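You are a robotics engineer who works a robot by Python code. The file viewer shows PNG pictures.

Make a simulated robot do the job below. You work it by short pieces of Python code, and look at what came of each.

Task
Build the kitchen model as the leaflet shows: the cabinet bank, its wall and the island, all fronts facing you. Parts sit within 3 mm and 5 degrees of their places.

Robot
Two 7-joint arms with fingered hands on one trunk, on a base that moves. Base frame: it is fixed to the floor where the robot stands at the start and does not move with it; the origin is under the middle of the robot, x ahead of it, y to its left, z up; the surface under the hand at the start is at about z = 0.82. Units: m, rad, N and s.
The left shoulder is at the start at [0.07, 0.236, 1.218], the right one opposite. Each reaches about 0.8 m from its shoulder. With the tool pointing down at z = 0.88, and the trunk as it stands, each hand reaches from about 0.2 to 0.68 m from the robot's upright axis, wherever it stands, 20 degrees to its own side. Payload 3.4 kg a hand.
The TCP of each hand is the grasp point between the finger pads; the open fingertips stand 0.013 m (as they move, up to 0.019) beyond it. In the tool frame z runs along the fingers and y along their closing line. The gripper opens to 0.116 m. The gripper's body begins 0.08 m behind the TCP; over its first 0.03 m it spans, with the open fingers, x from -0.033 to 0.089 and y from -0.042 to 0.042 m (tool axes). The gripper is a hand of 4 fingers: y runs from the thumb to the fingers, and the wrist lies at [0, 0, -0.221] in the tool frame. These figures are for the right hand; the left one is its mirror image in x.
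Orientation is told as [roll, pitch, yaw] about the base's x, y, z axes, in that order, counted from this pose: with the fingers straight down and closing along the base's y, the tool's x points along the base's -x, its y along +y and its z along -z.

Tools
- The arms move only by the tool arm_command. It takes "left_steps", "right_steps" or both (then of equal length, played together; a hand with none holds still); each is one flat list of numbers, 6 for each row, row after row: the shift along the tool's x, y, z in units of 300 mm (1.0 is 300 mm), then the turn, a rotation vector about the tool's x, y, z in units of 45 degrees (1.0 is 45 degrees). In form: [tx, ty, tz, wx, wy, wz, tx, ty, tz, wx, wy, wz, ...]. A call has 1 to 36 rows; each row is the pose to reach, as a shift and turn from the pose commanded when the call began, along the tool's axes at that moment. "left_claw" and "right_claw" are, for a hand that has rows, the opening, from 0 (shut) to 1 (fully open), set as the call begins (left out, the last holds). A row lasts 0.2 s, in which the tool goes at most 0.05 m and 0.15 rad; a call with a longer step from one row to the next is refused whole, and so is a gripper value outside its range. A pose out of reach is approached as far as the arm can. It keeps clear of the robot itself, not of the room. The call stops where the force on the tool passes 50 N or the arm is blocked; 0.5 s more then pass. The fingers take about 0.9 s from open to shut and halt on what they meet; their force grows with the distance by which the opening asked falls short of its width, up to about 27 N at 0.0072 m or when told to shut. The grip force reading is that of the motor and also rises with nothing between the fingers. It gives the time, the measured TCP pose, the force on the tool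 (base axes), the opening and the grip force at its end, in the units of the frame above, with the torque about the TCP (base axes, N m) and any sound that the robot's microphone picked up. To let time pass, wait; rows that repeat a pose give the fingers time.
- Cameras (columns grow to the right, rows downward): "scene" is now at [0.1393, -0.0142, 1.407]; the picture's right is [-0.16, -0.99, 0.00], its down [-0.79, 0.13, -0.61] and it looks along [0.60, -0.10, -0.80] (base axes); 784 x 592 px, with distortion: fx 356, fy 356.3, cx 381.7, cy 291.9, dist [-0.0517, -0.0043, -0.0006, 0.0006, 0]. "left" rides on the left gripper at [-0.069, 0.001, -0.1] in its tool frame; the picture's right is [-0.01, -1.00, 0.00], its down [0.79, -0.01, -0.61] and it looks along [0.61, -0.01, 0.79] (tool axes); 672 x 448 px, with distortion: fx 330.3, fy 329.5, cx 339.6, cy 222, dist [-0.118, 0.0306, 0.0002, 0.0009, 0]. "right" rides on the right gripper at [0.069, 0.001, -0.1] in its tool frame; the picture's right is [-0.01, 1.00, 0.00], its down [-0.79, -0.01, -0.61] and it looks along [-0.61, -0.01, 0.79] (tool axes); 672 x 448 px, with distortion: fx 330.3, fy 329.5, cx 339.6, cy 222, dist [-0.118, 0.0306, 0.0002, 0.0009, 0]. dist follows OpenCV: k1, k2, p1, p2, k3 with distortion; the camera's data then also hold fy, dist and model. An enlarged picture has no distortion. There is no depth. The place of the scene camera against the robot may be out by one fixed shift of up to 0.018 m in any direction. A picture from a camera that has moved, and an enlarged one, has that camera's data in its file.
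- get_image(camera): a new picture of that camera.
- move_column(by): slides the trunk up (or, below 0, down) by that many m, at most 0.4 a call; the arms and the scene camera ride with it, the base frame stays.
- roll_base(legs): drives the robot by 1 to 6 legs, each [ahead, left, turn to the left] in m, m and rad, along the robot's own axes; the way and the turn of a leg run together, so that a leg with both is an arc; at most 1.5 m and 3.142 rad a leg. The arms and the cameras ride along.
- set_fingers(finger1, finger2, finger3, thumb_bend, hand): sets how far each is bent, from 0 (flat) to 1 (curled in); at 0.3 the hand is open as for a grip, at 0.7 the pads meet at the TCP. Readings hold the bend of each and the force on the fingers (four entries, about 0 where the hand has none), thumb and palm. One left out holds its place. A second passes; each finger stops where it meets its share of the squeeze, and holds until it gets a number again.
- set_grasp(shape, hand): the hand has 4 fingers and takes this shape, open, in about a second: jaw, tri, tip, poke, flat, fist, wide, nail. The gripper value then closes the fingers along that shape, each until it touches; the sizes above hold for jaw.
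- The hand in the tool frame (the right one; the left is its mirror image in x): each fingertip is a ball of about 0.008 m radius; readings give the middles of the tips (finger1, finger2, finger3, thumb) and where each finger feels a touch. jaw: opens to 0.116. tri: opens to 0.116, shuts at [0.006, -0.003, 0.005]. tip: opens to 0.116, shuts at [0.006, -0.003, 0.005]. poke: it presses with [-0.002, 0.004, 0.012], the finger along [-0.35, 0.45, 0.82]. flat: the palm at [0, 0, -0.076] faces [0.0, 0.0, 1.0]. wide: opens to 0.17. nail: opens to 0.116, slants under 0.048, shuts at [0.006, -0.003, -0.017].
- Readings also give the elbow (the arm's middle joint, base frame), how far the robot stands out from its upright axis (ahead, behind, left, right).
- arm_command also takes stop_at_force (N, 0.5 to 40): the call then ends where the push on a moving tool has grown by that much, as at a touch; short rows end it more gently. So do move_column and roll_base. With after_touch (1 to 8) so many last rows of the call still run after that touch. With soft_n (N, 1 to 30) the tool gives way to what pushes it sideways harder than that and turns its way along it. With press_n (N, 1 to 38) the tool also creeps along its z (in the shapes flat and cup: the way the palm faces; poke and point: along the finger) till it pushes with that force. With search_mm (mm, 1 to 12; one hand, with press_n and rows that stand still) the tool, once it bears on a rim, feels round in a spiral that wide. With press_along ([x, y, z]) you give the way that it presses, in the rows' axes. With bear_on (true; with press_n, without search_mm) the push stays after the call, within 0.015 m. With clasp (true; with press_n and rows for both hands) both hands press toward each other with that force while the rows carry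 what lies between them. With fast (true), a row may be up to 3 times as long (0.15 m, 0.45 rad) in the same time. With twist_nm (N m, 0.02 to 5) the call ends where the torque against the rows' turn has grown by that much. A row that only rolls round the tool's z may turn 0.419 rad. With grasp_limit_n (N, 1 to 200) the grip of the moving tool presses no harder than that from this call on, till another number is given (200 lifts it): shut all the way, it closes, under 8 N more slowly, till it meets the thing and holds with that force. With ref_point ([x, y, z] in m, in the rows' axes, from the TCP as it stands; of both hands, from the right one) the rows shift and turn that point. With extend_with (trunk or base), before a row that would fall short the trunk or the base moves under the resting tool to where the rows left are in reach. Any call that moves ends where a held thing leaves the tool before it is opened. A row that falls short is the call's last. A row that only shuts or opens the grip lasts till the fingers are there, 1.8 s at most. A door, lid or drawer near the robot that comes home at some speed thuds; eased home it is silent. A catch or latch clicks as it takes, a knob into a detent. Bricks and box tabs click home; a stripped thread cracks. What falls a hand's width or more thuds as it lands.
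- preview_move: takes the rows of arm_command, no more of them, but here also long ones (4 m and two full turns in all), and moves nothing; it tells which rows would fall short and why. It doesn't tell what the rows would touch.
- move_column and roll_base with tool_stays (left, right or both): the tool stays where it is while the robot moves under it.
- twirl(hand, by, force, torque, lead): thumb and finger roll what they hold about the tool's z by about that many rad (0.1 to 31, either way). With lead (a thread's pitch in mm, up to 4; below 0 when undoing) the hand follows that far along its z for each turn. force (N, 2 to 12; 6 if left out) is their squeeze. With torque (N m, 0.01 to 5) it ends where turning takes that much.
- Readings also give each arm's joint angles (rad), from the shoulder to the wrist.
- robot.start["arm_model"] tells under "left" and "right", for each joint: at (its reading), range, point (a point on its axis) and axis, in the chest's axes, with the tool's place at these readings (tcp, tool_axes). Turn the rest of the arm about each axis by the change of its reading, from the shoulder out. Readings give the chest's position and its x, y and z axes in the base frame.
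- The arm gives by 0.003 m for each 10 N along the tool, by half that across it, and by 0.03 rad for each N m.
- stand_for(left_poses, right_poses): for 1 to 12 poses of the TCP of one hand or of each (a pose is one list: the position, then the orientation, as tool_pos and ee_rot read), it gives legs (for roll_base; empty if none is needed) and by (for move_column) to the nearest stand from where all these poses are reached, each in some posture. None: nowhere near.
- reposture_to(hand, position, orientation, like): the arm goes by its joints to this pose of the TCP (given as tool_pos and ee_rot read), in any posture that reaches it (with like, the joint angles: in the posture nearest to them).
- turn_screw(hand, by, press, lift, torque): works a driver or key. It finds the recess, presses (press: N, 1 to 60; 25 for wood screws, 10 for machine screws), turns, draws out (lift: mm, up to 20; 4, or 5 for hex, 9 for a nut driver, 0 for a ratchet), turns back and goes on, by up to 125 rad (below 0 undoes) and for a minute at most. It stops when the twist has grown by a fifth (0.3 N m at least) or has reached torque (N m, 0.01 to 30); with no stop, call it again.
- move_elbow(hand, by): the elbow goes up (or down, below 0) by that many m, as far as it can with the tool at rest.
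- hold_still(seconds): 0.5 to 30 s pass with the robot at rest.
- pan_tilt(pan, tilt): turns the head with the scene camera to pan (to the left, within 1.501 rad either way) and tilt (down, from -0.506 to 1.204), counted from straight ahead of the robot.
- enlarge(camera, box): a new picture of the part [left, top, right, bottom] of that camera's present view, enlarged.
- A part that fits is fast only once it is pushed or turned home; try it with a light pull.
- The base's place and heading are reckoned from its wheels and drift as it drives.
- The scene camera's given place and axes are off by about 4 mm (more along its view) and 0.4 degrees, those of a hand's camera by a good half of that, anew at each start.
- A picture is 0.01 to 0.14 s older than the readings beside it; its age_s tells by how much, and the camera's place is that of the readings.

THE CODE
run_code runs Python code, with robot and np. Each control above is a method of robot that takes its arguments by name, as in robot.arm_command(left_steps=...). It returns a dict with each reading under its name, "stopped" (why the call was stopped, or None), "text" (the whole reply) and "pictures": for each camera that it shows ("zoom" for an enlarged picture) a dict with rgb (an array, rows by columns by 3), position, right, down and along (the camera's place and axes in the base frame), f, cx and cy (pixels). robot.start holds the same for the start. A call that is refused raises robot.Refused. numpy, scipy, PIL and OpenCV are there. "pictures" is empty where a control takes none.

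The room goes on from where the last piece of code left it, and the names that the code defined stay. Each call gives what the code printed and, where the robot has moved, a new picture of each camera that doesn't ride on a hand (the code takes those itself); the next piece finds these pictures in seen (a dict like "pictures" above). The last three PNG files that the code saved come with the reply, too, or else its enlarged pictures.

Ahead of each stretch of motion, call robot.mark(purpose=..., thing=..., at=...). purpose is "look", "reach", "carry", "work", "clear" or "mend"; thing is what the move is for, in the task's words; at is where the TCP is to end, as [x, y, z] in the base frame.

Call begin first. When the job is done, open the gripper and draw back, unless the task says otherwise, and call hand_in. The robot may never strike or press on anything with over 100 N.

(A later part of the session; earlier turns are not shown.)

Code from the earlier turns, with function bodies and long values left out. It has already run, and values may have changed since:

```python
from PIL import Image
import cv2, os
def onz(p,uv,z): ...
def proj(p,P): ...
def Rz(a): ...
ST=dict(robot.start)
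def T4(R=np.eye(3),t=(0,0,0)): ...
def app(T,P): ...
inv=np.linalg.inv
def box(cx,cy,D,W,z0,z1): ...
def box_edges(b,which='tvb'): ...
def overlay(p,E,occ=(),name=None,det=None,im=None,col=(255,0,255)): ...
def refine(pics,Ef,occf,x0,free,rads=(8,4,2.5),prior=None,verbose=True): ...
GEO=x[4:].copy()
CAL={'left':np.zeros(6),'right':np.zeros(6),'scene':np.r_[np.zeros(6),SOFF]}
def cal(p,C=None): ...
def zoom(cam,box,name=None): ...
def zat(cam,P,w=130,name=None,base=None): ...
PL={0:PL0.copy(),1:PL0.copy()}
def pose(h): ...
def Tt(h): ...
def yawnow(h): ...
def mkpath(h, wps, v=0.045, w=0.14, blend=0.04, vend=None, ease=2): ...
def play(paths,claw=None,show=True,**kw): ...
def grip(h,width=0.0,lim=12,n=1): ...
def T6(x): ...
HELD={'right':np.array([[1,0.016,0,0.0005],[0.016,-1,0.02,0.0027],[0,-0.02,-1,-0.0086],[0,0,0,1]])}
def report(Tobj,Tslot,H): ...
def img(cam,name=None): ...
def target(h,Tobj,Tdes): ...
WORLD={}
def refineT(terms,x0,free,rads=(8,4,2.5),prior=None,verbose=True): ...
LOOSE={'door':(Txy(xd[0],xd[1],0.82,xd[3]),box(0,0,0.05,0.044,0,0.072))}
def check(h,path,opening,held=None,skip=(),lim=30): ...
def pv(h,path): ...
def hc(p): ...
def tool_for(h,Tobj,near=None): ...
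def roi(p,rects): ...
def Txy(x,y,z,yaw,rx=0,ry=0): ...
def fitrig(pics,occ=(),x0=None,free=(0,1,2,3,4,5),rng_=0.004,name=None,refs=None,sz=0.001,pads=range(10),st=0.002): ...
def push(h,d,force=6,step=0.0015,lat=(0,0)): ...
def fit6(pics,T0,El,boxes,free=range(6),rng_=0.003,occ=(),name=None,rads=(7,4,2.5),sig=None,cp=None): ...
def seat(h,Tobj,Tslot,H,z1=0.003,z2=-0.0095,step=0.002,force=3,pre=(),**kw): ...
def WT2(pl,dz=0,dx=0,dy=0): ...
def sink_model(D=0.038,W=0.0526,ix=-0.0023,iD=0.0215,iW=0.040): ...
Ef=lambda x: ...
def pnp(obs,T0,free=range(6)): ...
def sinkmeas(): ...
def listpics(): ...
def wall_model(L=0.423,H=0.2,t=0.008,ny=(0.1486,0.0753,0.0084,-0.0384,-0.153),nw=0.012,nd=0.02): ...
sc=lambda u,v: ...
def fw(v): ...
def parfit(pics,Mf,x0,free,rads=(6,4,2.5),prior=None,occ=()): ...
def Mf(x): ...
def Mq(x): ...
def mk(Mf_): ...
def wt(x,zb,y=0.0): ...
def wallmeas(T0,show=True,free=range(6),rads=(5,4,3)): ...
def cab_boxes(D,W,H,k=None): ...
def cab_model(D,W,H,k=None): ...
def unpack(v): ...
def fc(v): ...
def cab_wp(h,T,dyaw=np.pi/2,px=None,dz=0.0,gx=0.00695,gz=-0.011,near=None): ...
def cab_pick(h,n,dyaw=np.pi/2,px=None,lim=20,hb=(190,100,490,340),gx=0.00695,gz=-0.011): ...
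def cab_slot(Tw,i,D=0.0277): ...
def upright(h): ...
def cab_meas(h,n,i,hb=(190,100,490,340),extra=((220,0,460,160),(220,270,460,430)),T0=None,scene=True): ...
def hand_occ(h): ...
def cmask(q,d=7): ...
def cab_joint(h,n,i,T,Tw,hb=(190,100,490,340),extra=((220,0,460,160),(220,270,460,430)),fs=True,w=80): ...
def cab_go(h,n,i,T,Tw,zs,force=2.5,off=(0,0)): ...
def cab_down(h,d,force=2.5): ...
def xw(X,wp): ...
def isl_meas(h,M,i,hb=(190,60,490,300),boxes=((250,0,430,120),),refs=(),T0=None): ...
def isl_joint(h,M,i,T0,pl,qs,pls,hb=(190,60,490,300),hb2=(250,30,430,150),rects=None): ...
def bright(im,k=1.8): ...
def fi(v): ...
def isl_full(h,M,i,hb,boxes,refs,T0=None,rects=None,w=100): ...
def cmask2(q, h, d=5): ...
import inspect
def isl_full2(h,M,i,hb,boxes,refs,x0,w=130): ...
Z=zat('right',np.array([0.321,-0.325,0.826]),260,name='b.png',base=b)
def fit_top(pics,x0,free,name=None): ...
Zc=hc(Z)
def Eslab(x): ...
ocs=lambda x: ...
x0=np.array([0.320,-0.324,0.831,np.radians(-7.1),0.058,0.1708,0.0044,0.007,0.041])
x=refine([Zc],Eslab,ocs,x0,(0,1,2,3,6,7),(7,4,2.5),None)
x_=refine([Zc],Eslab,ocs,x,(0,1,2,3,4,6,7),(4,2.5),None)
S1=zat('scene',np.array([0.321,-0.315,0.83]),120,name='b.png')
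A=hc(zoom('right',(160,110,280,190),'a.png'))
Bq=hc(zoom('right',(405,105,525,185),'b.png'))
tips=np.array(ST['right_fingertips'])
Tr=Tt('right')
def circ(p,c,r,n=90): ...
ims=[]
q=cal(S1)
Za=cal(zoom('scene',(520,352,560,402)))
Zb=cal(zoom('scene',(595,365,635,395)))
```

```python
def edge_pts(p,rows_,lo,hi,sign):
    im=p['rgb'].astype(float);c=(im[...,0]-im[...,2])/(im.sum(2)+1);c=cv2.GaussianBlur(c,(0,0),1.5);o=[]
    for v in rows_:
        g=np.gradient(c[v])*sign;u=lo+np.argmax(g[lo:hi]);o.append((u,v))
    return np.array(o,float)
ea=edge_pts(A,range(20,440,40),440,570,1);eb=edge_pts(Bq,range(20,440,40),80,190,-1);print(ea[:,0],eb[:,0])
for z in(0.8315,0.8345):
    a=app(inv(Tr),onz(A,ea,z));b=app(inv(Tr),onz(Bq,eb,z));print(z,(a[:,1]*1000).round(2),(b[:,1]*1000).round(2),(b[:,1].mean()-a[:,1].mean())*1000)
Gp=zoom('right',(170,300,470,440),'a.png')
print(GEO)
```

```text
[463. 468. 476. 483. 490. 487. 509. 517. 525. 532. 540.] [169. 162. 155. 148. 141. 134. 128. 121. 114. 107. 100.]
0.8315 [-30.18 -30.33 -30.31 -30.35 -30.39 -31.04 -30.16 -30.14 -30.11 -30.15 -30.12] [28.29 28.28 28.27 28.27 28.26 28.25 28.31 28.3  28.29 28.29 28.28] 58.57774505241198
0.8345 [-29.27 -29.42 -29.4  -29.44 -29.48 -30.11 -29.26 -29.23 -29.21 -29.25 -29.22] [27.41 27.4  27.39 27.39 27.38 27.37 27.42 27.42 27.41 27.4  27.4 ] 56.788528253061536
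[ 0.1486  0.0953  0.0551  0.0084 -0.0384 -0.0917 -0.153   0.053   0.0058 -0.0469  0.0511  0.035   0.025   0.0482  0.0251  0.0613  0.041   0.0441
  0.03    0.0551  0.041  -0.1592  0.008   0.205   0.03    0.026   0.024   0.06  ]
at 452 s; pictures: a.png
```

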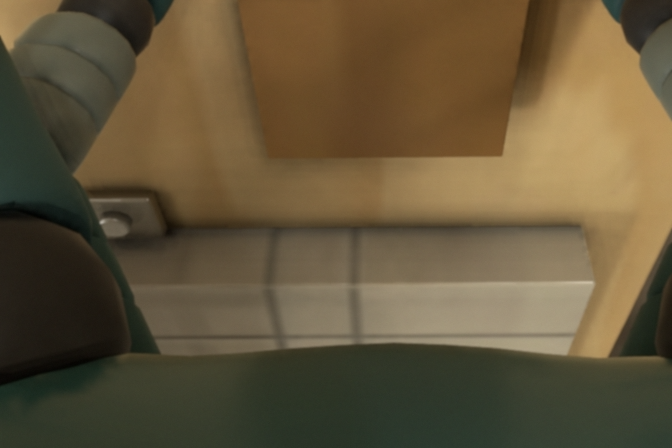

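```python
p,R=pose('right')
r=play({'right':[(p+R@np.array([0.001,-0.0008,0])+[0,0,0.0019],R)]*2})
zz=r['right_tool_pos'][2]
if abs(zz-0.8342)<0.0008:
    r=grip('right',0.0,8);print(r.get('right_touch'))
img('right','b.png');zat('scene',np.array([0.321,-0.315,0.83]),120,name='a.png')
```

```text
right pos [ 0.3209 -0.3221  0.835 ] rot [-0.1 -0.2 82.7] F [0.4, 0.1, 0.2] open 0.0724 gf 0.0 elb [0.1518, -0.4338, 1.2843] q [1.295, 1.571, -2.267, 2.105, -2.211, 0.777, 0.817]
t 452.6 stopped None base [0.1286, 0.0826, -0.115] chest [0.1274, 0.0826, 1.3077] {"right joints allow a turn about the tool's z of": [2.094, -3.84]}
right pos [ 0.321  -0.3221  0.8351] rot [-0.1 -0.2 82.7] F [0.6, 0.0, 0.5] open 0.0531 gf 7.9 elb [0.1518, -0.4338, 1.2843] q [1.295, 1.573, -2.267, 2.105, -2.211, 0.777, 0.819]
t 453.9 stopped None base [0.1286, 0.0826, -0.115] chest [0.1274, 0.0826, 1.3077] {'left_mean force': [0.32, -0.03, -0.13], 'right_mean force': [0.04, 0.04, 0.08], 'right_touch': [[0.019, 0.0295, 0.0046], [-0.0182, 0.0289, 0.0054], [-0.019, -0.0287, 0.0048], [0.0186, -0.0275, 0.0044]], "right joints allow a turn about the tool's z of": [2.094, -3.84]}
[6.3, 6.8, 6.0, 0.0, 6.9, 0.0] [[0.0184, 0.0355, 0.003], [-0.019, 0.0348, 0.0048], [-0.0189, -0.034, 0.0051], [0.0189, -0.0341, 0.004]]
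[[0.019, 0.0295, 0.0046], [-0.0182, 0.0289, 0.0054], [-0.019, -0.0287, 0.0048], [0.0186, -0.0275, 0.0044]]
at 454 s; pictures: scene, b.png, a.png
```

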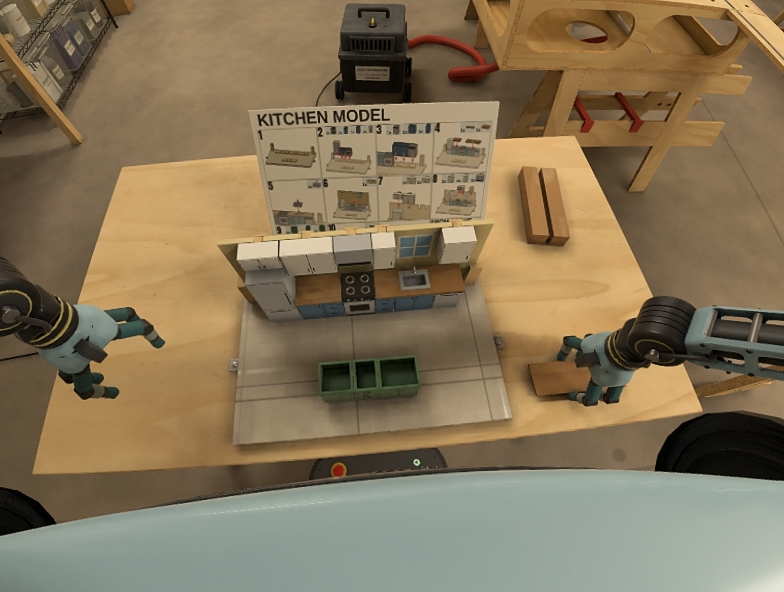

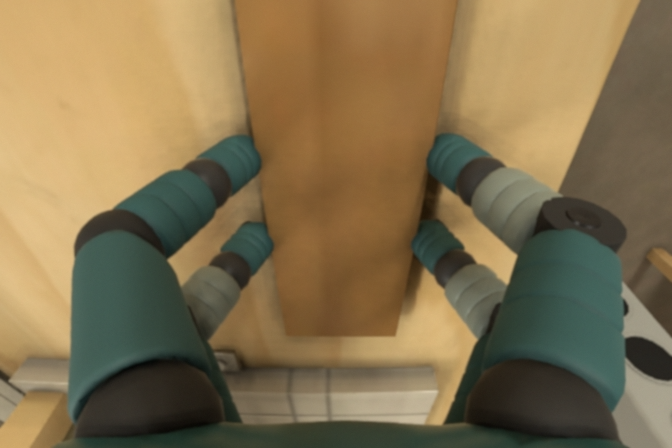

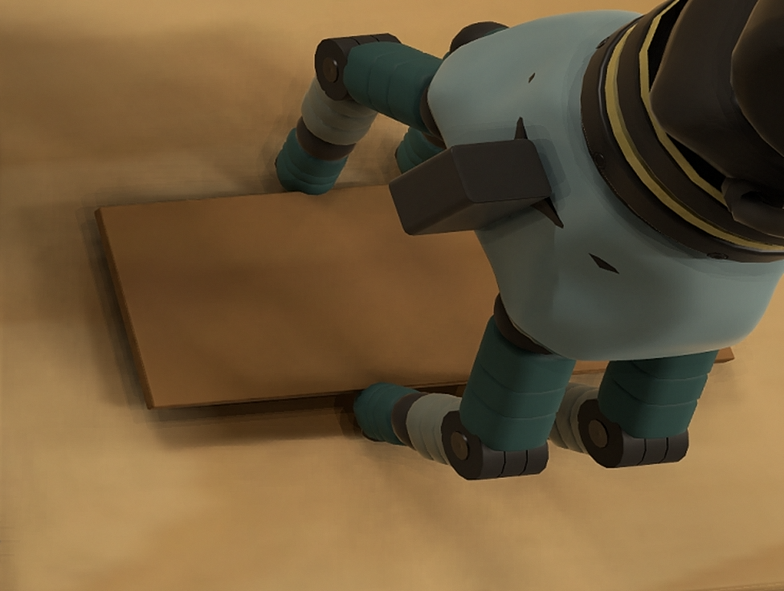

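```python
LOOSE.pop('itop',None)
bt=box(0,0,0.058,0.1708,-0.0045,0);Mt=(np.array(box_edges(bt,'t')),[bt]);Mtb=(np.array(box_edges(bt,'tvb')),[bt])
# after the half turn the part frame is: x to the back, long plug on the right
Tnow=Txy(0.3215,-0.3245,0.832,np.radians(-7.3+180));HELD['right']=inv(Tt('right'))@Tnow
robot.mark(purpose="carry",thing="island top",at=[0.389,0.046,0.917])
p,R=pose('right')
r=play({'right':[(p+[0,0,d],R) for d in(0.004,0.011,0.02,0.028)]})
print(r['right_finger forces'],r['right_fingertips'],r.get('right_touch'))
img('right','b.png');g=hc(zoom('right',(60,0,620,373)))
To=fit6([cmask(g)],Tt('right')@HELD['right'],*Mt,rng_=0.003,name='a.png',sig=(0.003,0.003,0.002,0.03,0.03,0.03));print(inv(Tt('right'))@To)
```

```text
right pos [ 0.3227 -0.3225  0.8622] rot [-0.1 -0.2 82.7] F [-1.1, 0.7, -0.1] open 0.0526 gf 7.9 elb [0.1266, -0.4327, 1.2927] q [1.319, 1.674, -2.206, 2.192, -2.164, 0.869, 0.74]
t 455.2 stopped None base [0.1286, 0.0826, -0.115] chest [0.1272, 0.0827, 1.3077] {'right_touch': [[0.0188, 0.0301, 0.0036], [-0.0185, 0.0293, 0.0047], [-0.0191, -0.0292, 0.0049], [0.0188, -0.0284, 0.003]], "right joints allow a turn about the tool's z of": [2.269, -3.665]}
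[6.9, 7.3, 6.8, 0.0, 7.7, 0.0] [[0.0184, 0.0355, 0.003], [-0.019, 0.0348, 0.0048], [-0.0189, -0.034, 0.0051], [0.0189, -0.0341, 0.004]] [[0.0188, 0.0301, 0.0036], [-0.0185, 0.0293, 0.0047], [-0.0191, -0.0292, 0.0049], [0.0188, -0.0284, 0.003]]
  n [131] med|r| 0.08 px
  fit6 d(mm) [ 1.2  -1.55  1.26] rot(deg) [ 0.39  0.08 -0.98]
[[-0.0167  0.9998 -0.0108  0.0008]
 [ 0.9999  0.0167  0.0003  0.0004]
 [ 0.0004 -0.0108 -0.9999  0.0018]
 [ 0.      0.      0.      1.    ]]
at 455 s; pictures: scene, b.png, a.png
```

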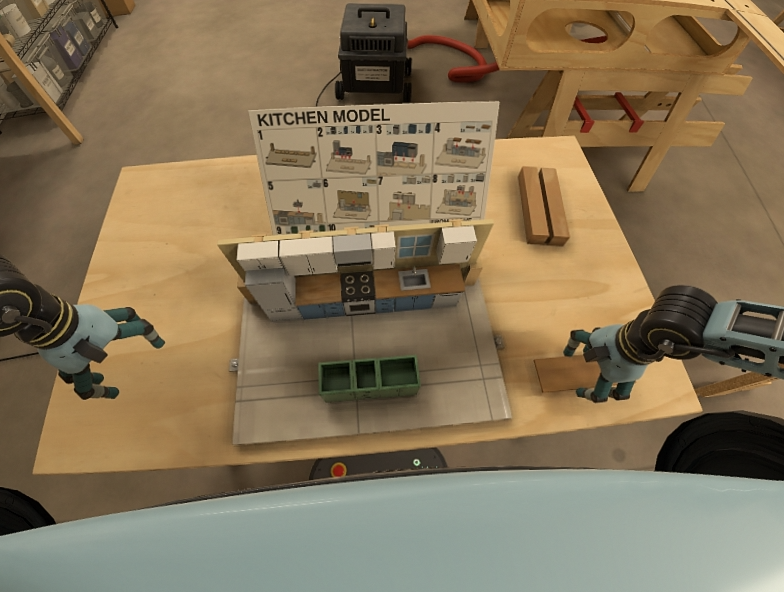

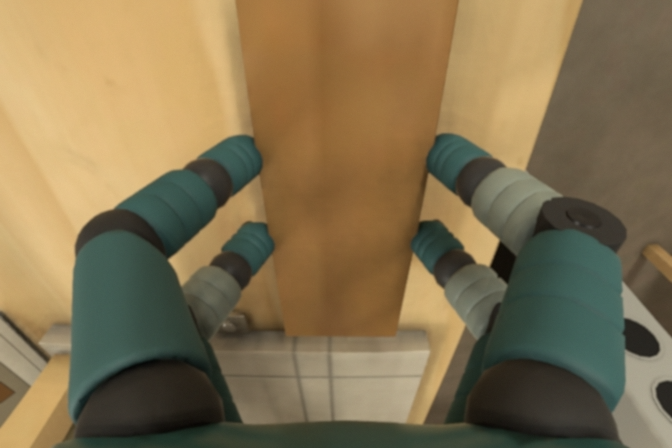

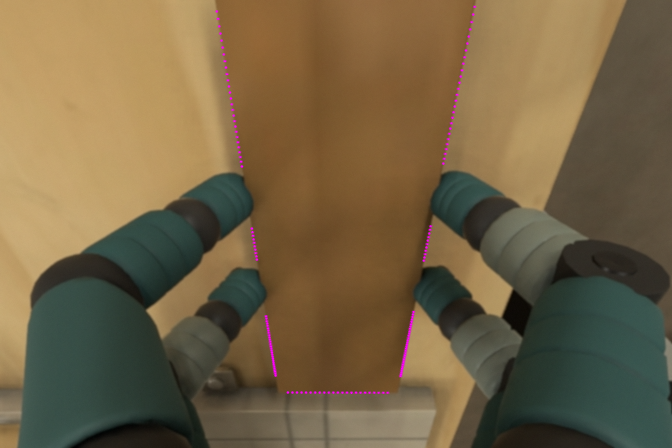

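```python
HELD['right']=inv(Tt('right'))@To
Bt=[bt,box(0,0.053,0.041,0.044,-0.0116,-0.0045),box(0,-0.047,0.041,0.055,-0.0116,-0.0045)]
islot=lambda pl,dx=0,dy=0,dz=0:Txy(*pl)@T4(t=(GEO[21]+dx,0.0003+dy,0.0637+dz))
Tdes=islot(PL[10],dx=0.022,dz=0.0116+0.007)
wp=tool_for('right',Tdes,near=np.radians(263));print(wp,np.degrees(wp[1]))
p,_=pose('right');y0=yawnow('right');print(np.degrees(y0))
wps=[((0.345,-0.30,0.915),np.radians(110)),((0.41,-0.17,0.945),np.radians(185)),((0.412,-0.01,0.95),np.radians(255),wp[2]),(np.r_[wp[0][:2],0.947],wp[1],wp[2]),wp]
path=mkpath('right',wps,blend=(0.04,0.07,0.03,0.012),vend=0.01,w=0.13)
cl=check('right',path,0.055,(HELD['right'],Bt));ok=pv('right',path)
```

```text
(array([0.4104, 0.0431, 0.9304]), np.float64(4.602028848757071), array([-0.0108,  0.0009,  0.    ])) 263.6768302312292
82.73510561689088
  clearances {'held-wt2': (20.4, 15), 'held-dw': (25.9, 15), 'hand-w_single': (27.7, 14), 'held-sink': (29.5, 17), 'hand-g1': (7.6, 27), 'held-g1': (7.0, 27), 'held-g2': (8.7, 27), 'held-g3': (7.0, 27), 'hand-g2': (7.1, 27), 'hand-g3': (9.5, 27)}
  28 rows: every row is in reach
at 455 s; pictures: scene
```

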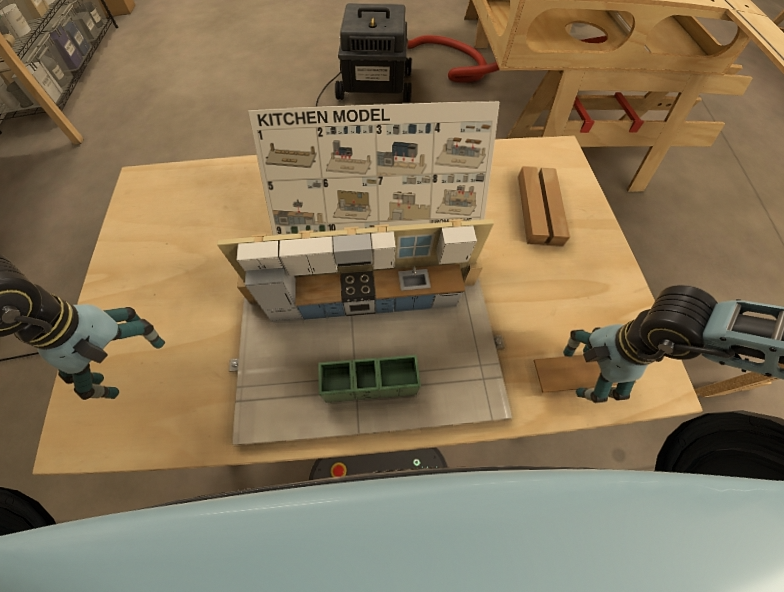

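```python
wps=[((0.345,-0.30,0.915),np.radians(110)),((0.398,-0.17,0.945),np.radians(185)),((0.403,-0.01,0.95),np.radians(255),wp[2]),(np.r_[wp[0][:2],0.947],wp[1],wp[2]),wp]
path2=mkpath('right',wps,blend=(0.04,0.07,0.03,0.012),vend=0.01,w=0.13)
cl=check('right',path2,0.055,(HELD['right'],Bt));ok2=pv('right',path2)
if ok2: path=path2
r=play({'right':path})
print(r['right_finger forces'],r.get('right_touch'))
img('right','b.png');zat('scene',wp[0]-[0.01,0,0.02],170,name='a.png')
```

```text
clearances {'held-wt2': (26.7, 15), 'hand-g1': (7.6, 27), 'held-g1': (7.0, 27), 'held-g2': (8.7, 27), 'held-g3': (7.0, 27), 'hand-g2': (7.1, 27), 'hand-g3': (9.5, 27)}
  28 rows: every row is in reach
right pos [0.4113 0.0433 0.9293] rot [ -0.2  -1.  -96.6] F [0.0, 0.4, -0.7] open 0.0524 gf 8.1 elb [0.4201, -0.2483, 1.239] q [1.351, 0.302, -1.911, 2.026, -1.944, 1.326, -1.335]
t 461.3 stopped None base [0.1286, 0.0826, -0.115] chest [0.1288, 0.0831, 1.3072] {'right_touch': [[0.0191, 0.0305, 0.004], [-0.018, 0.0294, 0.0054], [-0.0194, -0.0295, 0.0043], [0.0175, -0.0284, 0.0043]], "right joints allow a turn about the tool's z of": [4.887, -1.745]}
[7.0, 7.3, 6.6, 0.0, 7.5, 0.0] [[0.0191, 0.0305, 0.004], [-0.018, 0.0294, 0.0054], [-0.0194, -0.0295, 0.0043], [0.0175, -0.0284, 0.0043]]
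at 461 s; pictures: scene, b.png, a.png
```

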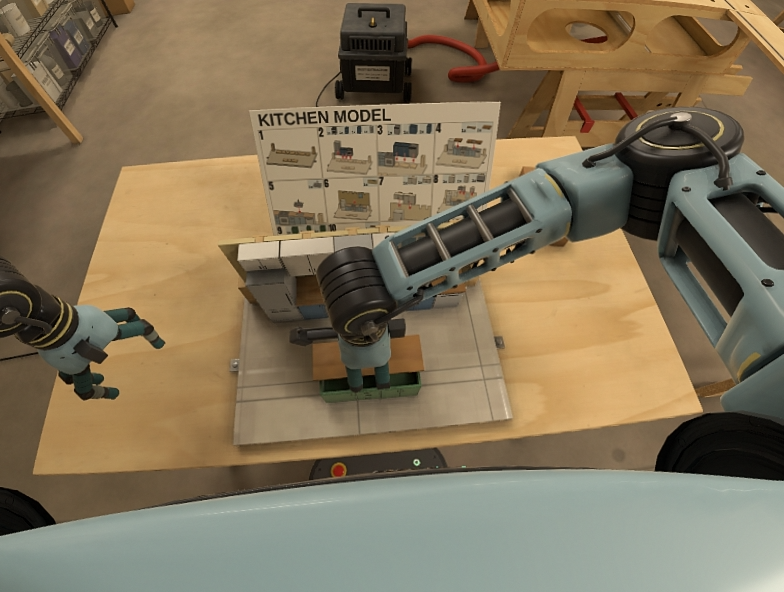

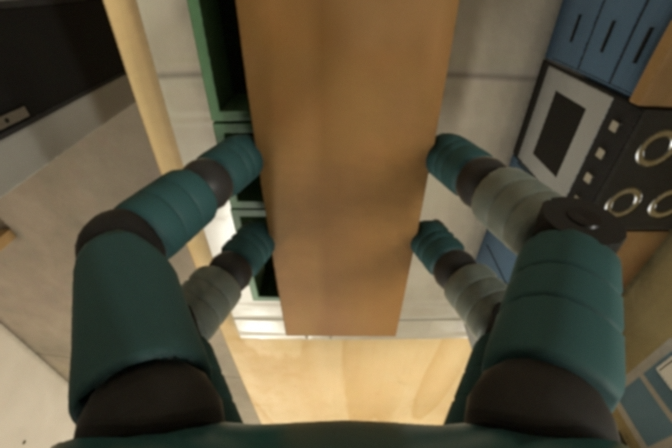

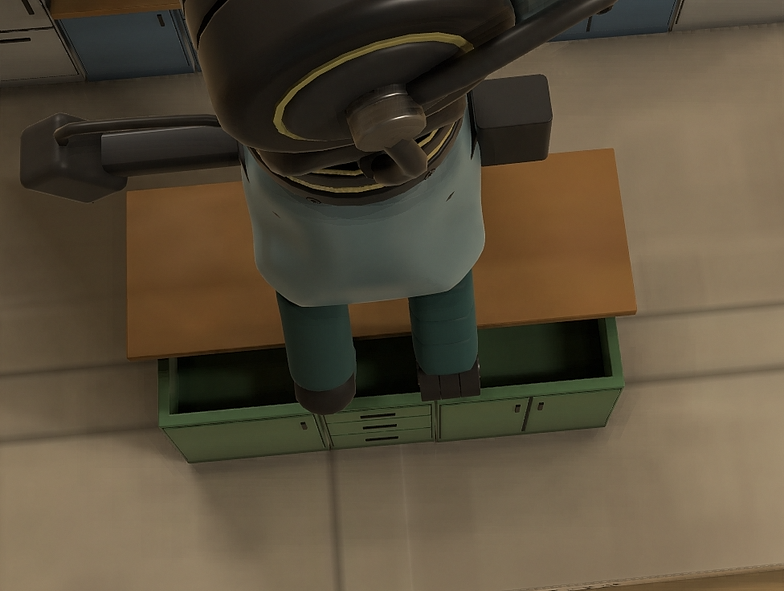

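```python
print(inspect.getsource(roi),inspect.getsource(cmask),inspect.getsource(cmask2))
g=hc(zoom('right',(60,0,620,373)))
To=fit6([cmask(g)],Tt('right')@HELD['right'],*Mt,rng_=0,rads=(5,3,2.5),sig=(0.003,0.003,0.002,0.03,0.03,0.03));print(inv(Tt('right'))@To)
P1=hc(zoom('right',(130,0,340,140),'a.png'));P2=hc(zoom('right',(170,170,380,310),'b.png'))
print(WORLD['g3']['B'],WORLD['g2']['B'],WORLD['g1']['B'],WORLD['g3']['T'][:3,3],WORLD['g2']['T'][:3,3],WORLD['g1']['T'][:3,3])
```

```text
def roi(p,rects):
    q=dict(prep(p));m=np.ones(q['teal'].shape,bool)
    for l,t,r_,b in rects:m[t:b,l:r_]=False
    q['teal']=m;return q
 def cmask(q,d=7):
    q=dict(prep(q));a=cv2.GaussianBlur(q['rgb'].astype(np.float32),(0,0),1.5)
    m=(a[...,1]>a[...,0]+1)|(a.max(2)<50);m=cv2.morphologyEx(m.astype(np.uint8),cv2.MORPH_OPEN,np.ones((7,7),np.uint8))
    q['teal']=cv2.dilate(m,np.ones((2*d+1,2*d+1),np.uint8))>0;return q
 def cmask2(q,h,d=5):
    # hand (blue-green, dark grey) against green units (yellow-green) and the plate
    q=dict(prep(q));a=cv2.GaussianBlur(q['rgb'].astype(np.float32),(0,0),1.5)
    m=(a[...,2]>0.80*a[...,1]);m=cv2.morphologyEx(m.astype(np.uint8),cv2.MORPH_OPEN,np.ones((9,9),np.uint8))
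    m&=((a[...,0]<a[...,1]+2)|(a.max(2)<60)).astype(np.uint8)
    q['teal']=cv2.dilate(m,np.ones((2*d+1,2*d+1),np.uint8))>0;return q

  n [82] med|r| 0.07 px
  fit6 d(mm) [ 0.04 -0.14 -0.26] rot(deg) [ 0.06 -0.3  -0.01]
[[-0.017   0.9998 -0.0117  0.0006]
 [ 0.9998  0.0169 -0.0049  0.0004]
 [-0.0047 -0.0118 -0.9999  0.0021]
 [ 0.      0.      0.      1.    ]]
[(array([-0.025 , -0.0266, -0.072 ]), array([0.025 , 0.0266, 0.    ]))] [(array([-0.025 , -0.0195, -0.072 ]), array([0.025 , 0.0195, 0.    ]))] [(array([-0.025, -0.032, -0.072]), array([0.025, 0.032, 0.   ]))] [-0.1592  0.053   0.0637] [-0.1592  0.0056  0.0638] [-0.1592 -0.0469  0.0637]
at 461 s; pictures: a.png, b.png
```

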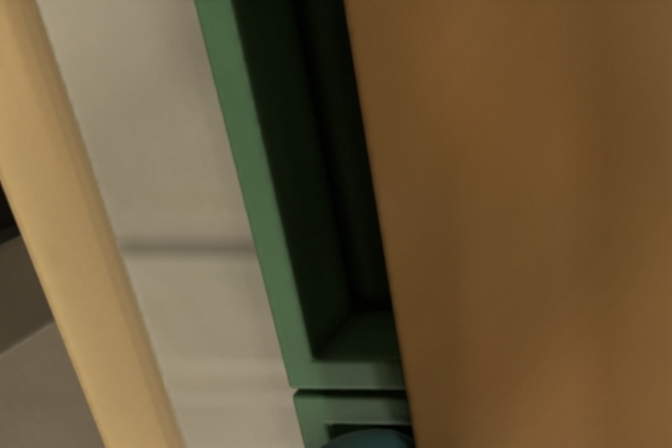

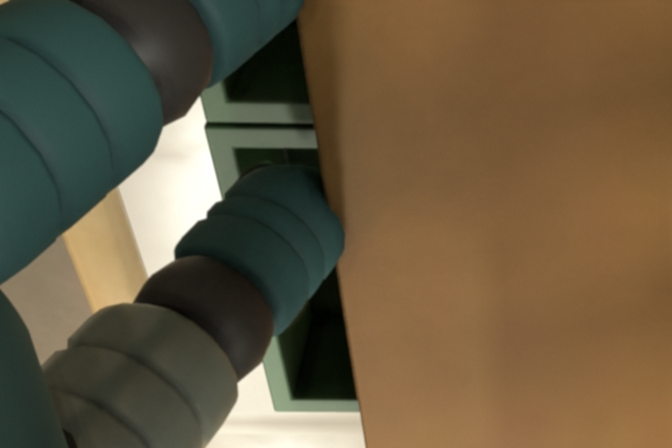

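```python
EU=np.concatenate([app(WORLD[k]['T'],WORLD[k]['E']) for k in('g1','g2','g3')]);BU=[(WORLD[k]['T'],WORLD[k]['B'][0]) for k in('g1','g2','g3')]
def joint_top(To,pl0,hs,hu,qs_s,qs_u,names=('a.png','b.png','c.png'),rads=(7,4,2.5)):
    C=islot(pl0)
    Ts=lambda x:To@T6(x[:6]);Rg=lambda x:C@T6(np.r_[x[6:9],0,0,x[9]])@inv(C)@Txy(*pl0);X=lambda x:C@T6(np.r_[x[10:13],0,0,x[13]])@inv(C)
    oc=lambda x,Y=np.eye(4):[(Y@Ts(x),bt)]+[(Y@Rg(x)@T,b) for T,b in BU]
    terms=[(p,lambda x:app(Ts(x),Mt[0]),oc) for p in hs]+[(p,lambda x:app(Rg(x),EU),oc) for p in hu]
    terms+=[(qs_s,lambda x:app(X(x)@Ts(x),Mtb[0]),lambda x:oc(x,X(x))),(qs_u,lambda x:app(X(x)@Rg(x),EU),lambda x:oc(x,X(x)))]
    sig=np.array([.002,.002,.001,.01,.01,.02, .004,.004,.002,.01, .004,.004,.003,.01])
    x=refineT(terms,np.zeros(14),range(14),rads=rads,prior=lambda x:x/sig);print((x*1000).round(2))
    for nm,p in zip(names[:2],hu):
        im=overlay(p,app(Ts(x),Mt[0]),oc(x));overlay(p,app(Rg(x),EU),oc(x),nm,im=im,col=(0,255,255))
    im=overlay(qs_s,app(X(x)@Ts(x),Mtb[0]),oc(x,X(x)));overlay(qs_u,app(X(x)@Rg(x),EU),oc(x,X(x)),names[2],im=im,col=(0,255,255))
    S_=Rg(x)@T4(t=(GEO[21],0.0003,0.0637));report(Ts(x),S_,0.0116);return Ts(x),S_,x
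qs=cal(zat('scene',wp[0]-[0.01,0,0.02],170))
gs=roi(g,[(0,0,672,165),(0,305,672,448)])
u1=roi(P1,[(150,0,410,428)]);u2=roi(P2,[(200,95,320,160),(260,372,370,430)])
q_s=roi(qs,[(100,205,232,365),(135,175,232,205),(560,130,660,330),(495,172,560,335)]);q_u=roi(qs,[(140,362,280,475),(490,325,650,445),(362,395,412,450)])
pl1=fitrig([u1,u2],[(To,bt)],x0=PL[10],free=(0,1),refs=['g1','g2','g3'],pads=range(7,10),rng_=0.003)
Ttop,Sl,xj=joint_top(To,pl1[:4],[gs],[u1,u2],q_s,q_u)
```

```text
  n [0, 0, 200, 52] med [None, None, 0.43, 0.53]
  rig d(mm,mrad) [-0.8  -0.49  0.    0.    0.    0.  ]
  n [118, 204, 76, 135, 146] med [0.19, 0.72, 0.68, 0.17, 0.43]
[ 0.01  0.09  0.33  1.57  8.92  1.76 -0.65 -0.37 -0.49 -8.28  0.04  1.26 -0.88  1.11]
  bottom vs slot (mm) [24.14  1.38  6.47] top [24.23  1.43 18.07] rot [-0.27  0.45  0.28]
at 461 s; pictures: a.png, b.png, c.png
```

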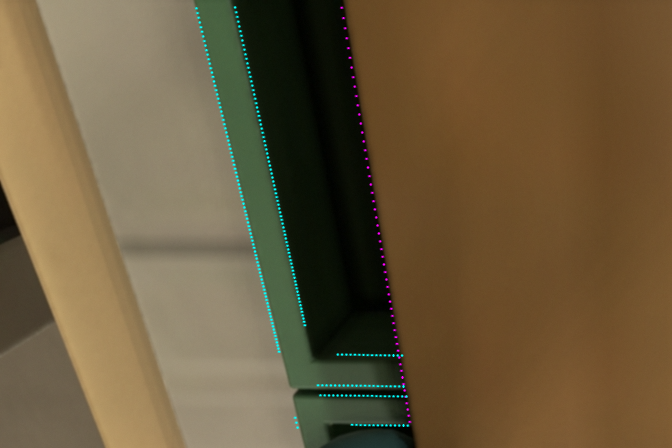

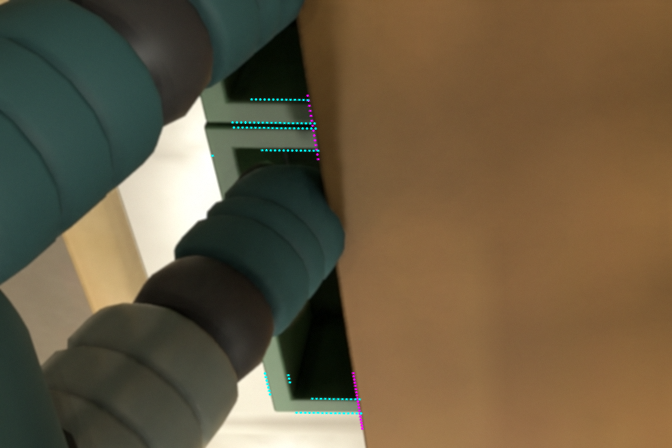

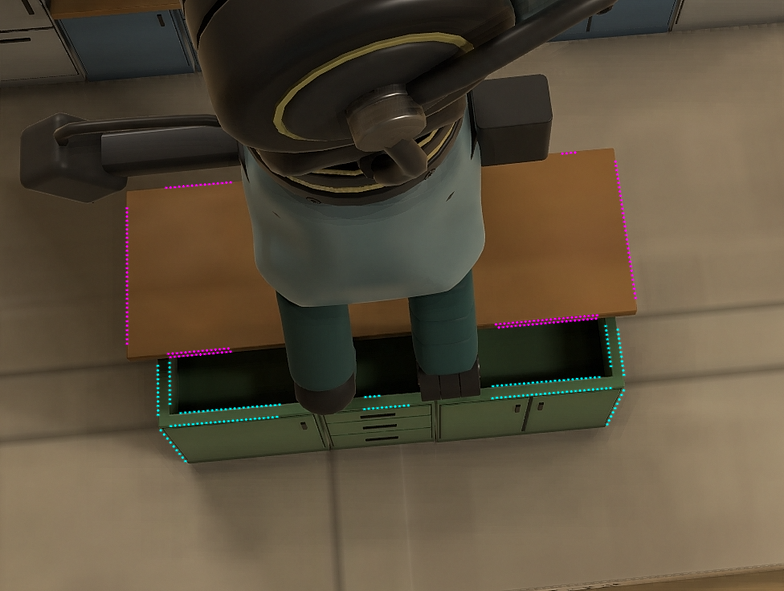

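```python
HELD['right']=inv(Tt('right'))@Ttop
QS0=qs;TS0=Ttop.copy();SL0=Sl.copy();XJ0=xj.copy();PL1=pl1[:4].copy()
HB0=hc(zoom('right',(430,0,672,161)));HF0=hc(zoom('right',(100,0,310,140)))
T_a=target('right',Ttop,Sl@T4(t=(0.012,0.0005,0.0116+0.0055)));T_b=target('right',Ttop,Sl@T4(t=(0.003,0,0.0116+0.0045)));T_c=target('right',Ttop,Sl@T4(t=(0,0,0.0116+0.003)))
r=play({'right':[(T[:3,3],T[:3,:3]) for T in(T_a,T_b,T_c,T_c)]},stop_at_force=3)
report(Tt('right')@HELD['right'],Sl,0.0116)
img('right','b.png');qs=cal(zat('scene',wp[0]-[0.01,0,0.02],170,name='a.png'))
```

```text
right pos [0.3875 0.0456 0.9265] rot [  0.3  -0.6 -96.5] F [0.0, -0.3, -0.2] open 0.0524 gf 8.1 elb [0.4185, -0.2427, 1.235] q [1.333, 0.297, -1.939, 2.093, -2.004, 1.33, -1.25]
t 462.8 stopped None base [0.1286, 0.0826, -0.115] chest [0.1287, 0.0832, 1.3072] {'right_touch': [[0.019, 0.0295, 0.0038], [-0.0182, 0.0286, 0.0057], [-0.0193, -0.0289, 0.0051], [0.018, -0.028, 0.004]], "right joints allow a turn about the tool's z of": [4.887, -1.92]}
  bottom vs slot (mm) [0.38 0.55 3.68] top [ 0.36  0.51 15.28] rot [ 0.2  -0.11  0.35]
at 463 s; pictures: scene, b.png, a.png
```

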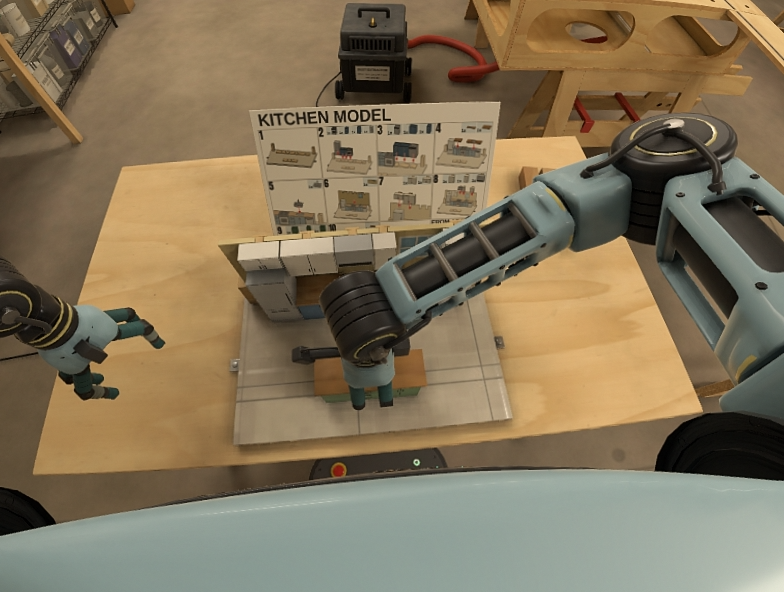

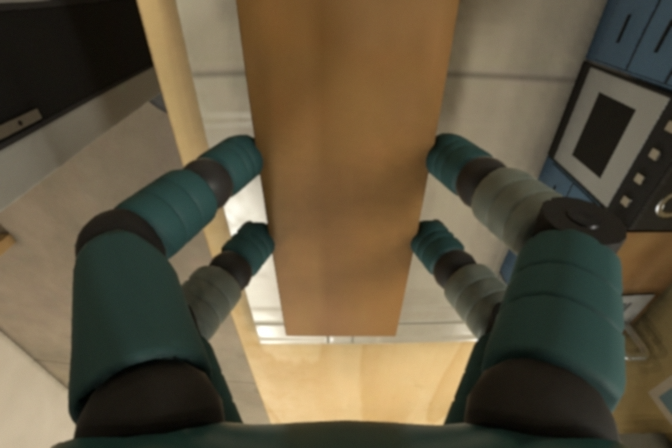

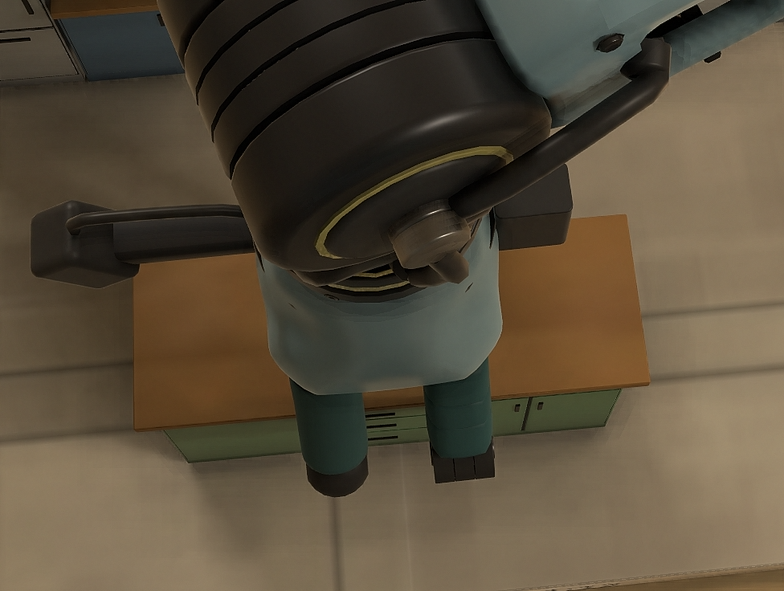

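```python
def regshift(a,b,rects):
    ga=cv2.cvtColor(a['rgb'],cv2.COLOR_RGB2GRAY).astype(np.float32);gb=cv2.cvtColor(b['rgb'],cv2.COLOR_RGB2GRAY).astype(np.float32);o=[]
    for l,t,r_,bb in rects:
        W=np.eye(2,3,dtype=np.float32);cc,W=cv2.findTransformECC(ga[t:bb,l:r_],gb[t:bb,l:r_],W,cv2.MOTION_TRANSLATION,(3,100,1e-5),None,3);o.append(W[:,2])
    return np.array(o)
sh=regshift(QS0,qs,[(165,436,285,480),(505,398,640,445),(0,0,140,100)]);print(sh)
C=islot(PL1);X0=C@T6(np.r_[XJ0[10:13],0,0,XJ0[13]])@inv(C)
def scene_top(qs,sh,T0,name='a.png',rects=[(110,285,275,445),(575,195,670,400),(505,360,575,402),(150,264,245,285)]):
    q=dict(QS0);q['rgb']=cv2.warpAffine(qs['rgb'],np.float32([[1,0,-sh[0]],[0,1,-sh[1]]]),qs['rgb'].shape[1::-1],flags=cv2.INTER_CUBIC)
    keep={k:q[k] for k in q if k in('rgb','position','right','down','along','f','fy','cx','cy','cam','stand','hd','tool','dist','model')}
    q=roi(keep,rects)
    T=fit6([q],X0@T0,*Mtb,free=(0,1,5),rng_=0,rads=(6,4,2.5),name=name);T=inv(X0)@T;report(T,SL0,0.0116);return T
print([k for k in QS0])
Tn=scene_top(qs,sh[:2].mean(0),Tt('right')@HELD['right'])
g=hc(zoom('right',(60,0,620,373)))
To2=fit6([roi(g,[(0,0,672,165),(0,305,672,448)])],Tt('right')@HELD['right'],*Mt,free=(0,1,5),rng_=0,rads=(5,3,2.5))
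```

```text
[[-0.2571 -0.3743]
 [-0.3479 -0.4021]
 [-0.2914 -0.3702]]
['position', 'right', 'down', 'along', 'f', 'cx', 'cy', 'age_s', 'rgb', 'cam', 'stand', 'hd', 'g', 'teal']
  n [129] med|r| 0.32 px
  fit6 d(mm) [-0.11 -0.94  0.  ] rot(deg) [0.   0.   0.01]
  bottom vs slot (mm) [ 0.28 -0.39  3.68] top [ 0.26 -0.43 15.28] rot [ 0.2  -0.11  0.36]
  n [117] med|r| 0.24 px
  fit6 d(mm) [0.1  0.01 0.  ] rot(deg) [ 0.    0.   -0.11]
at 463 s; pictures: a.png
```

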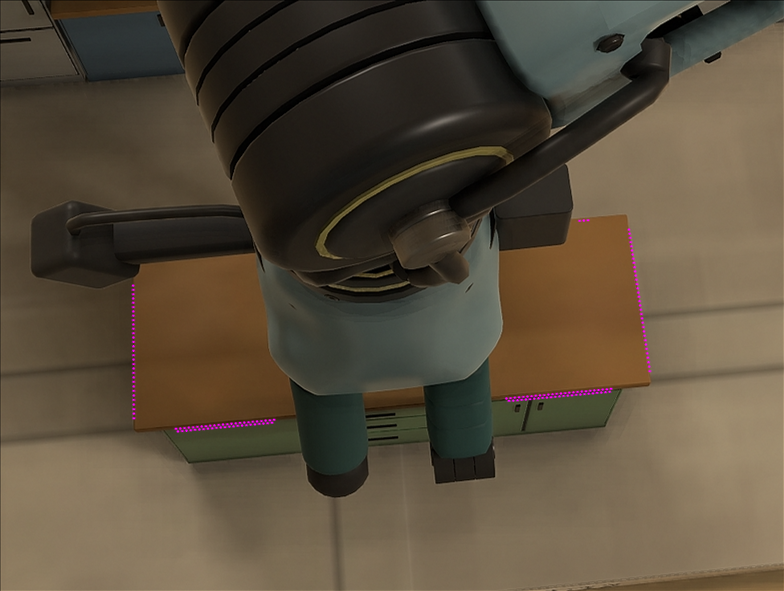

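```python
Sl2=SL0@T4(Rz(np.radians(0.08)),(0.00005,-0.0001,0))
r=seat('right',Tn,Sl2,0.0116,z1=0.002,z2=-0.0085,step=0.0015,force=3)
print(r['right_finger forces'],r.get('right_touch'))
HELD['right']=inv(Tt('right'))@Tt('right')@HELD['right'];report(Tt('right')@HELD['right'],SL0,0.0116)
img('right','b.png');qs=cal(zat('scene',wp[0]-[0.01,0,0.02],170,name='a.png'))
g=hc(zoom('right',(60,0,620,373)))
To2=fit6([roi(g,[(0,0,672,165),(0,305,672,448)])],Tt('right')@HELD['right'],*Mt,rng_=0,rads=(5,3,2.5),sig=(0.003,0.003,0.002,0.03,0.03,0.03));report(To2,SL0,0.0116)
```

```text
right pos [0.3871 0.045  0.9185] rot [  0.2  -0.4 -97.1] F [0.8, 0.0, -0.4] open 0.0524 gf 8.3 elb [0.4173, -0.2429, 1.2303] q [1.316, 0.29, -1.953, 2.073, -2.021, 1.319, -1.243]
t 465.2 stopped stopped in row 9 (right hand): the force on the tool changed by as much as was asked; the commanded pose now lies on the row's line, as far along as the tool got base [0.1286, 0.0826, -0.115] chest [0.1288, 0.0832, 1.3071] {'right_touch': [[0.0192, 0.0306, 0.0038], [-0.0179, 0.03, 0.0048], [-0.0192, -0.028, 0.0047], [0.0176, -0.028, 0.0045]], "right joints allow a turn about the tool's z of": [4.887, -1.92], 'stopped in row 9 (right hand)': "the force on the tool changed by as much as was asked; the commanded pose now lies on the row's line, as far along as the tool got"}
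sank 8.0 of 12.2 mm
[7.2, 7.4, 6.5, 0.0, 7.5, 0.0] [[0.0192, 0.0306, 0.0038], [-0.0179, 0.03, 0.0048], [-0.0192, -0.028, 0.0047], [0.0176, -0.028, 0.0045]]
  bottom vs slot (mm) [ 0.03 -0.06 -4.32] top [ 0.04 -0.13  7.28] rot [ 0.37  0.06 -0.17]
  n [117] med|r| 0.04 px
  fit6 d(mm) [ 0.1  -0.27 -0.32] rot(deg) [ 0.21 -0.17 -0.08]
  bottom vs slot (mm) [ 0.16 -0.28 -4.64] top [ 0.14 -0.4   6.96] rot [ 0.57 -0.11 -0.24]
at 465 s; pictures: scene, b.png, a.png
```

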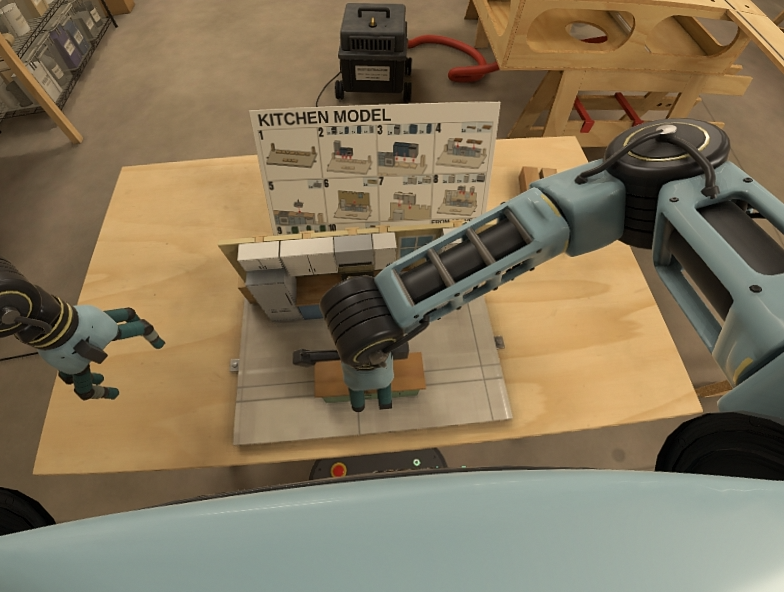

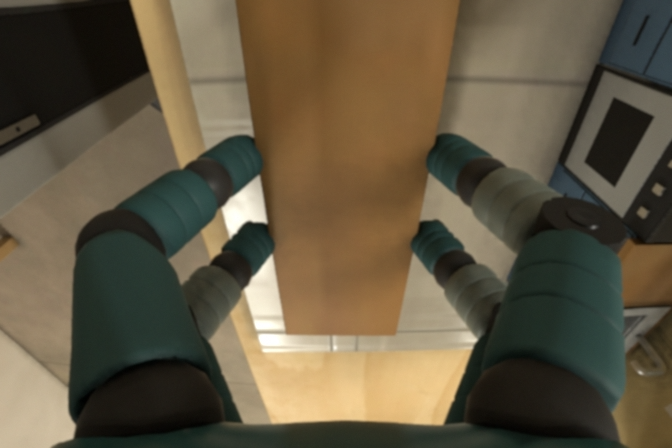

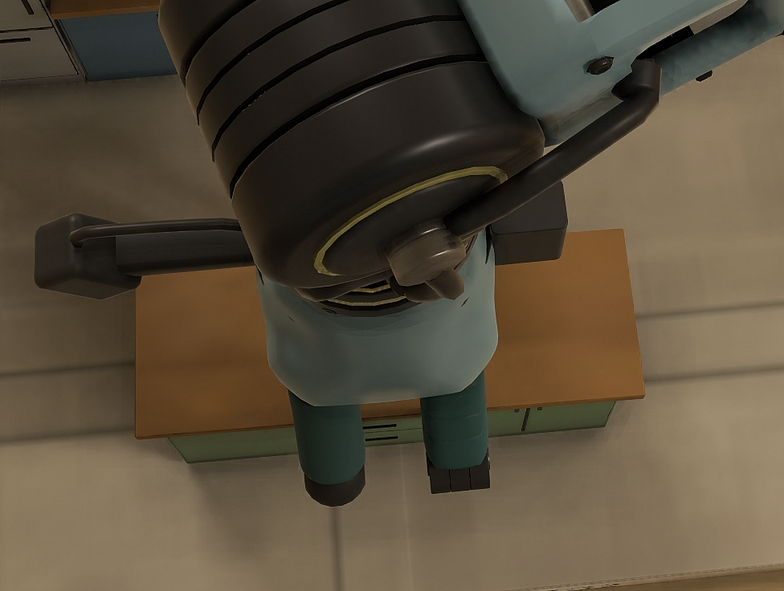

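```python
robot.mark(purpose="work",thing="island top",at=[0.387,0.045,0.916])
r=push('right',0.004,force=6,step=0.001)
print(r['right_finger forces'],r.get('right_touch'))
g=hc(zoom('right',(60,0,620,373)))
To2=fit6([roi(g,[(0,0,672,165),(0,305,672,448)])],Tt('right')@HELD['right'],*Mt,rng_=0,rads=(5,3,2.5),sig=(0.003,0.003,0.002,0.03,0.03,0.03),name='b.png');report(To2,SL0,0.0116)
qs=cal(zat('scene',wp[0]-[0.01,0,0.02],170,name='a.png'))
```

```text
right pos [0.3871 0.045  0.9183] rot [  0.2  -0.4 -97.1] F [-0.1, -1.1, 1.9] open 0.0524 gf 8.2 elb [0.4173, -0.2429, 1.2303] q [1.316, 0.288, -1.953, 2.073, -2.021, 1.319, -1.243]
t 466.7 stopped stopped in row 4 (right hand): the force on the tool changed by as much as was asked; the commanded pose now lies on the row's line, as far along as the tool got base [0.1286, 0.0826, -0.115] chest [0.1287, 0.0831, 1.3071] {'right_touch': [[0.0187, 0.0297, 0.0044], [-0.0175, 0.0304, 0.0054], [-0.0191, -0.0286, 0.0051], [0.0174, -0.0279, 0.0039]], "right joints allow a turn about the tool's z of": [4.887, -1.92], 'stopped in row 4 (right hand)': "the force on the tool changed by as much as was asked; the commanded pose now lies on the row's line, as far along as the tool got"}
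sank 0.2 mm
[7.4, 7.7, 6.7, 0.0, 7.5, 0.0] [[0.0187, 0.0297, 0.0044], [-0.0175, 0.0304, 0.0054], [-0.0191, -0.0286, 0.0051], [0.0174, -0.0279, 0.0039]]
  n [118] med|r| 0.03 px
  fit6 d(mm) [ 0.13 -0.42  0.03] rot(deg) [ 0.21 -0.02 -0.07]
  bottom vs slot (mm) [ 0.16 -0.44 -4.49] top [ 0.17 -0.56  7.11] rot [ 0.58  0.04 -0.24]
at 467 s; pictures: scene, b.png, a.png
```

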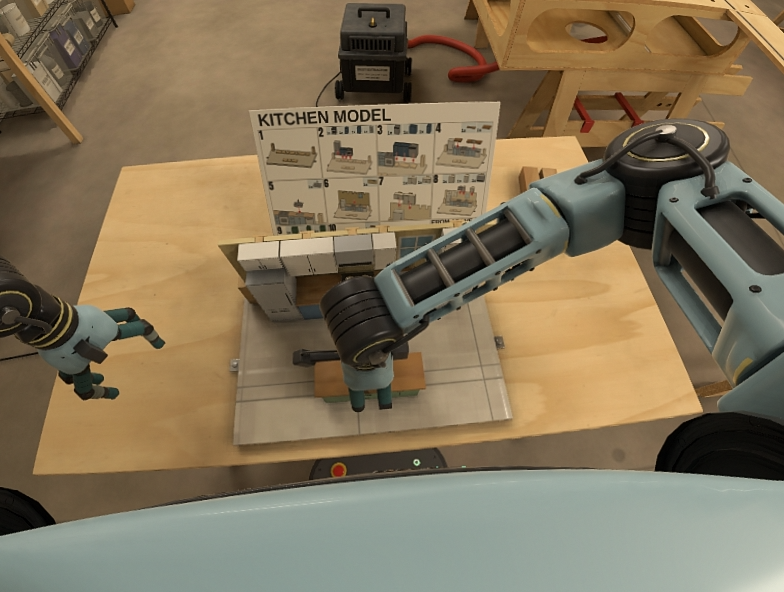

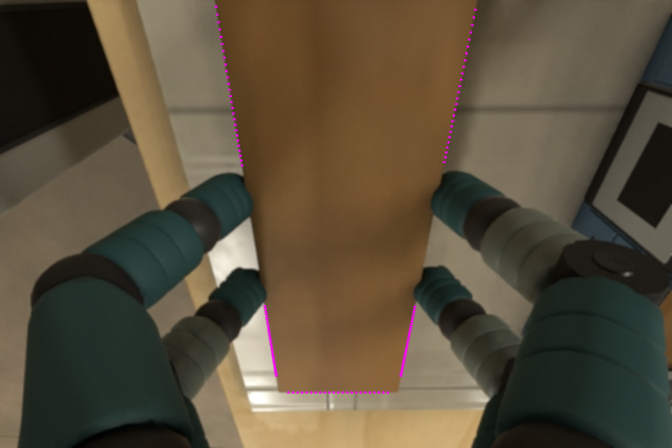

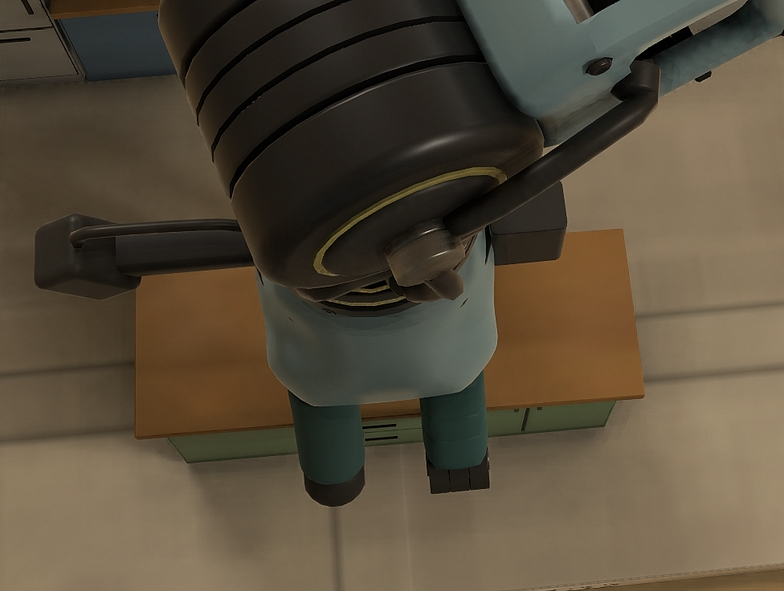

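```python
b=img('left','a.png');print(proj(hc(b),np.array([0.395,0.125,0.91])))
```

```text
[[474.5748 385.3213]]
at 467 s; pictures: a.png
```

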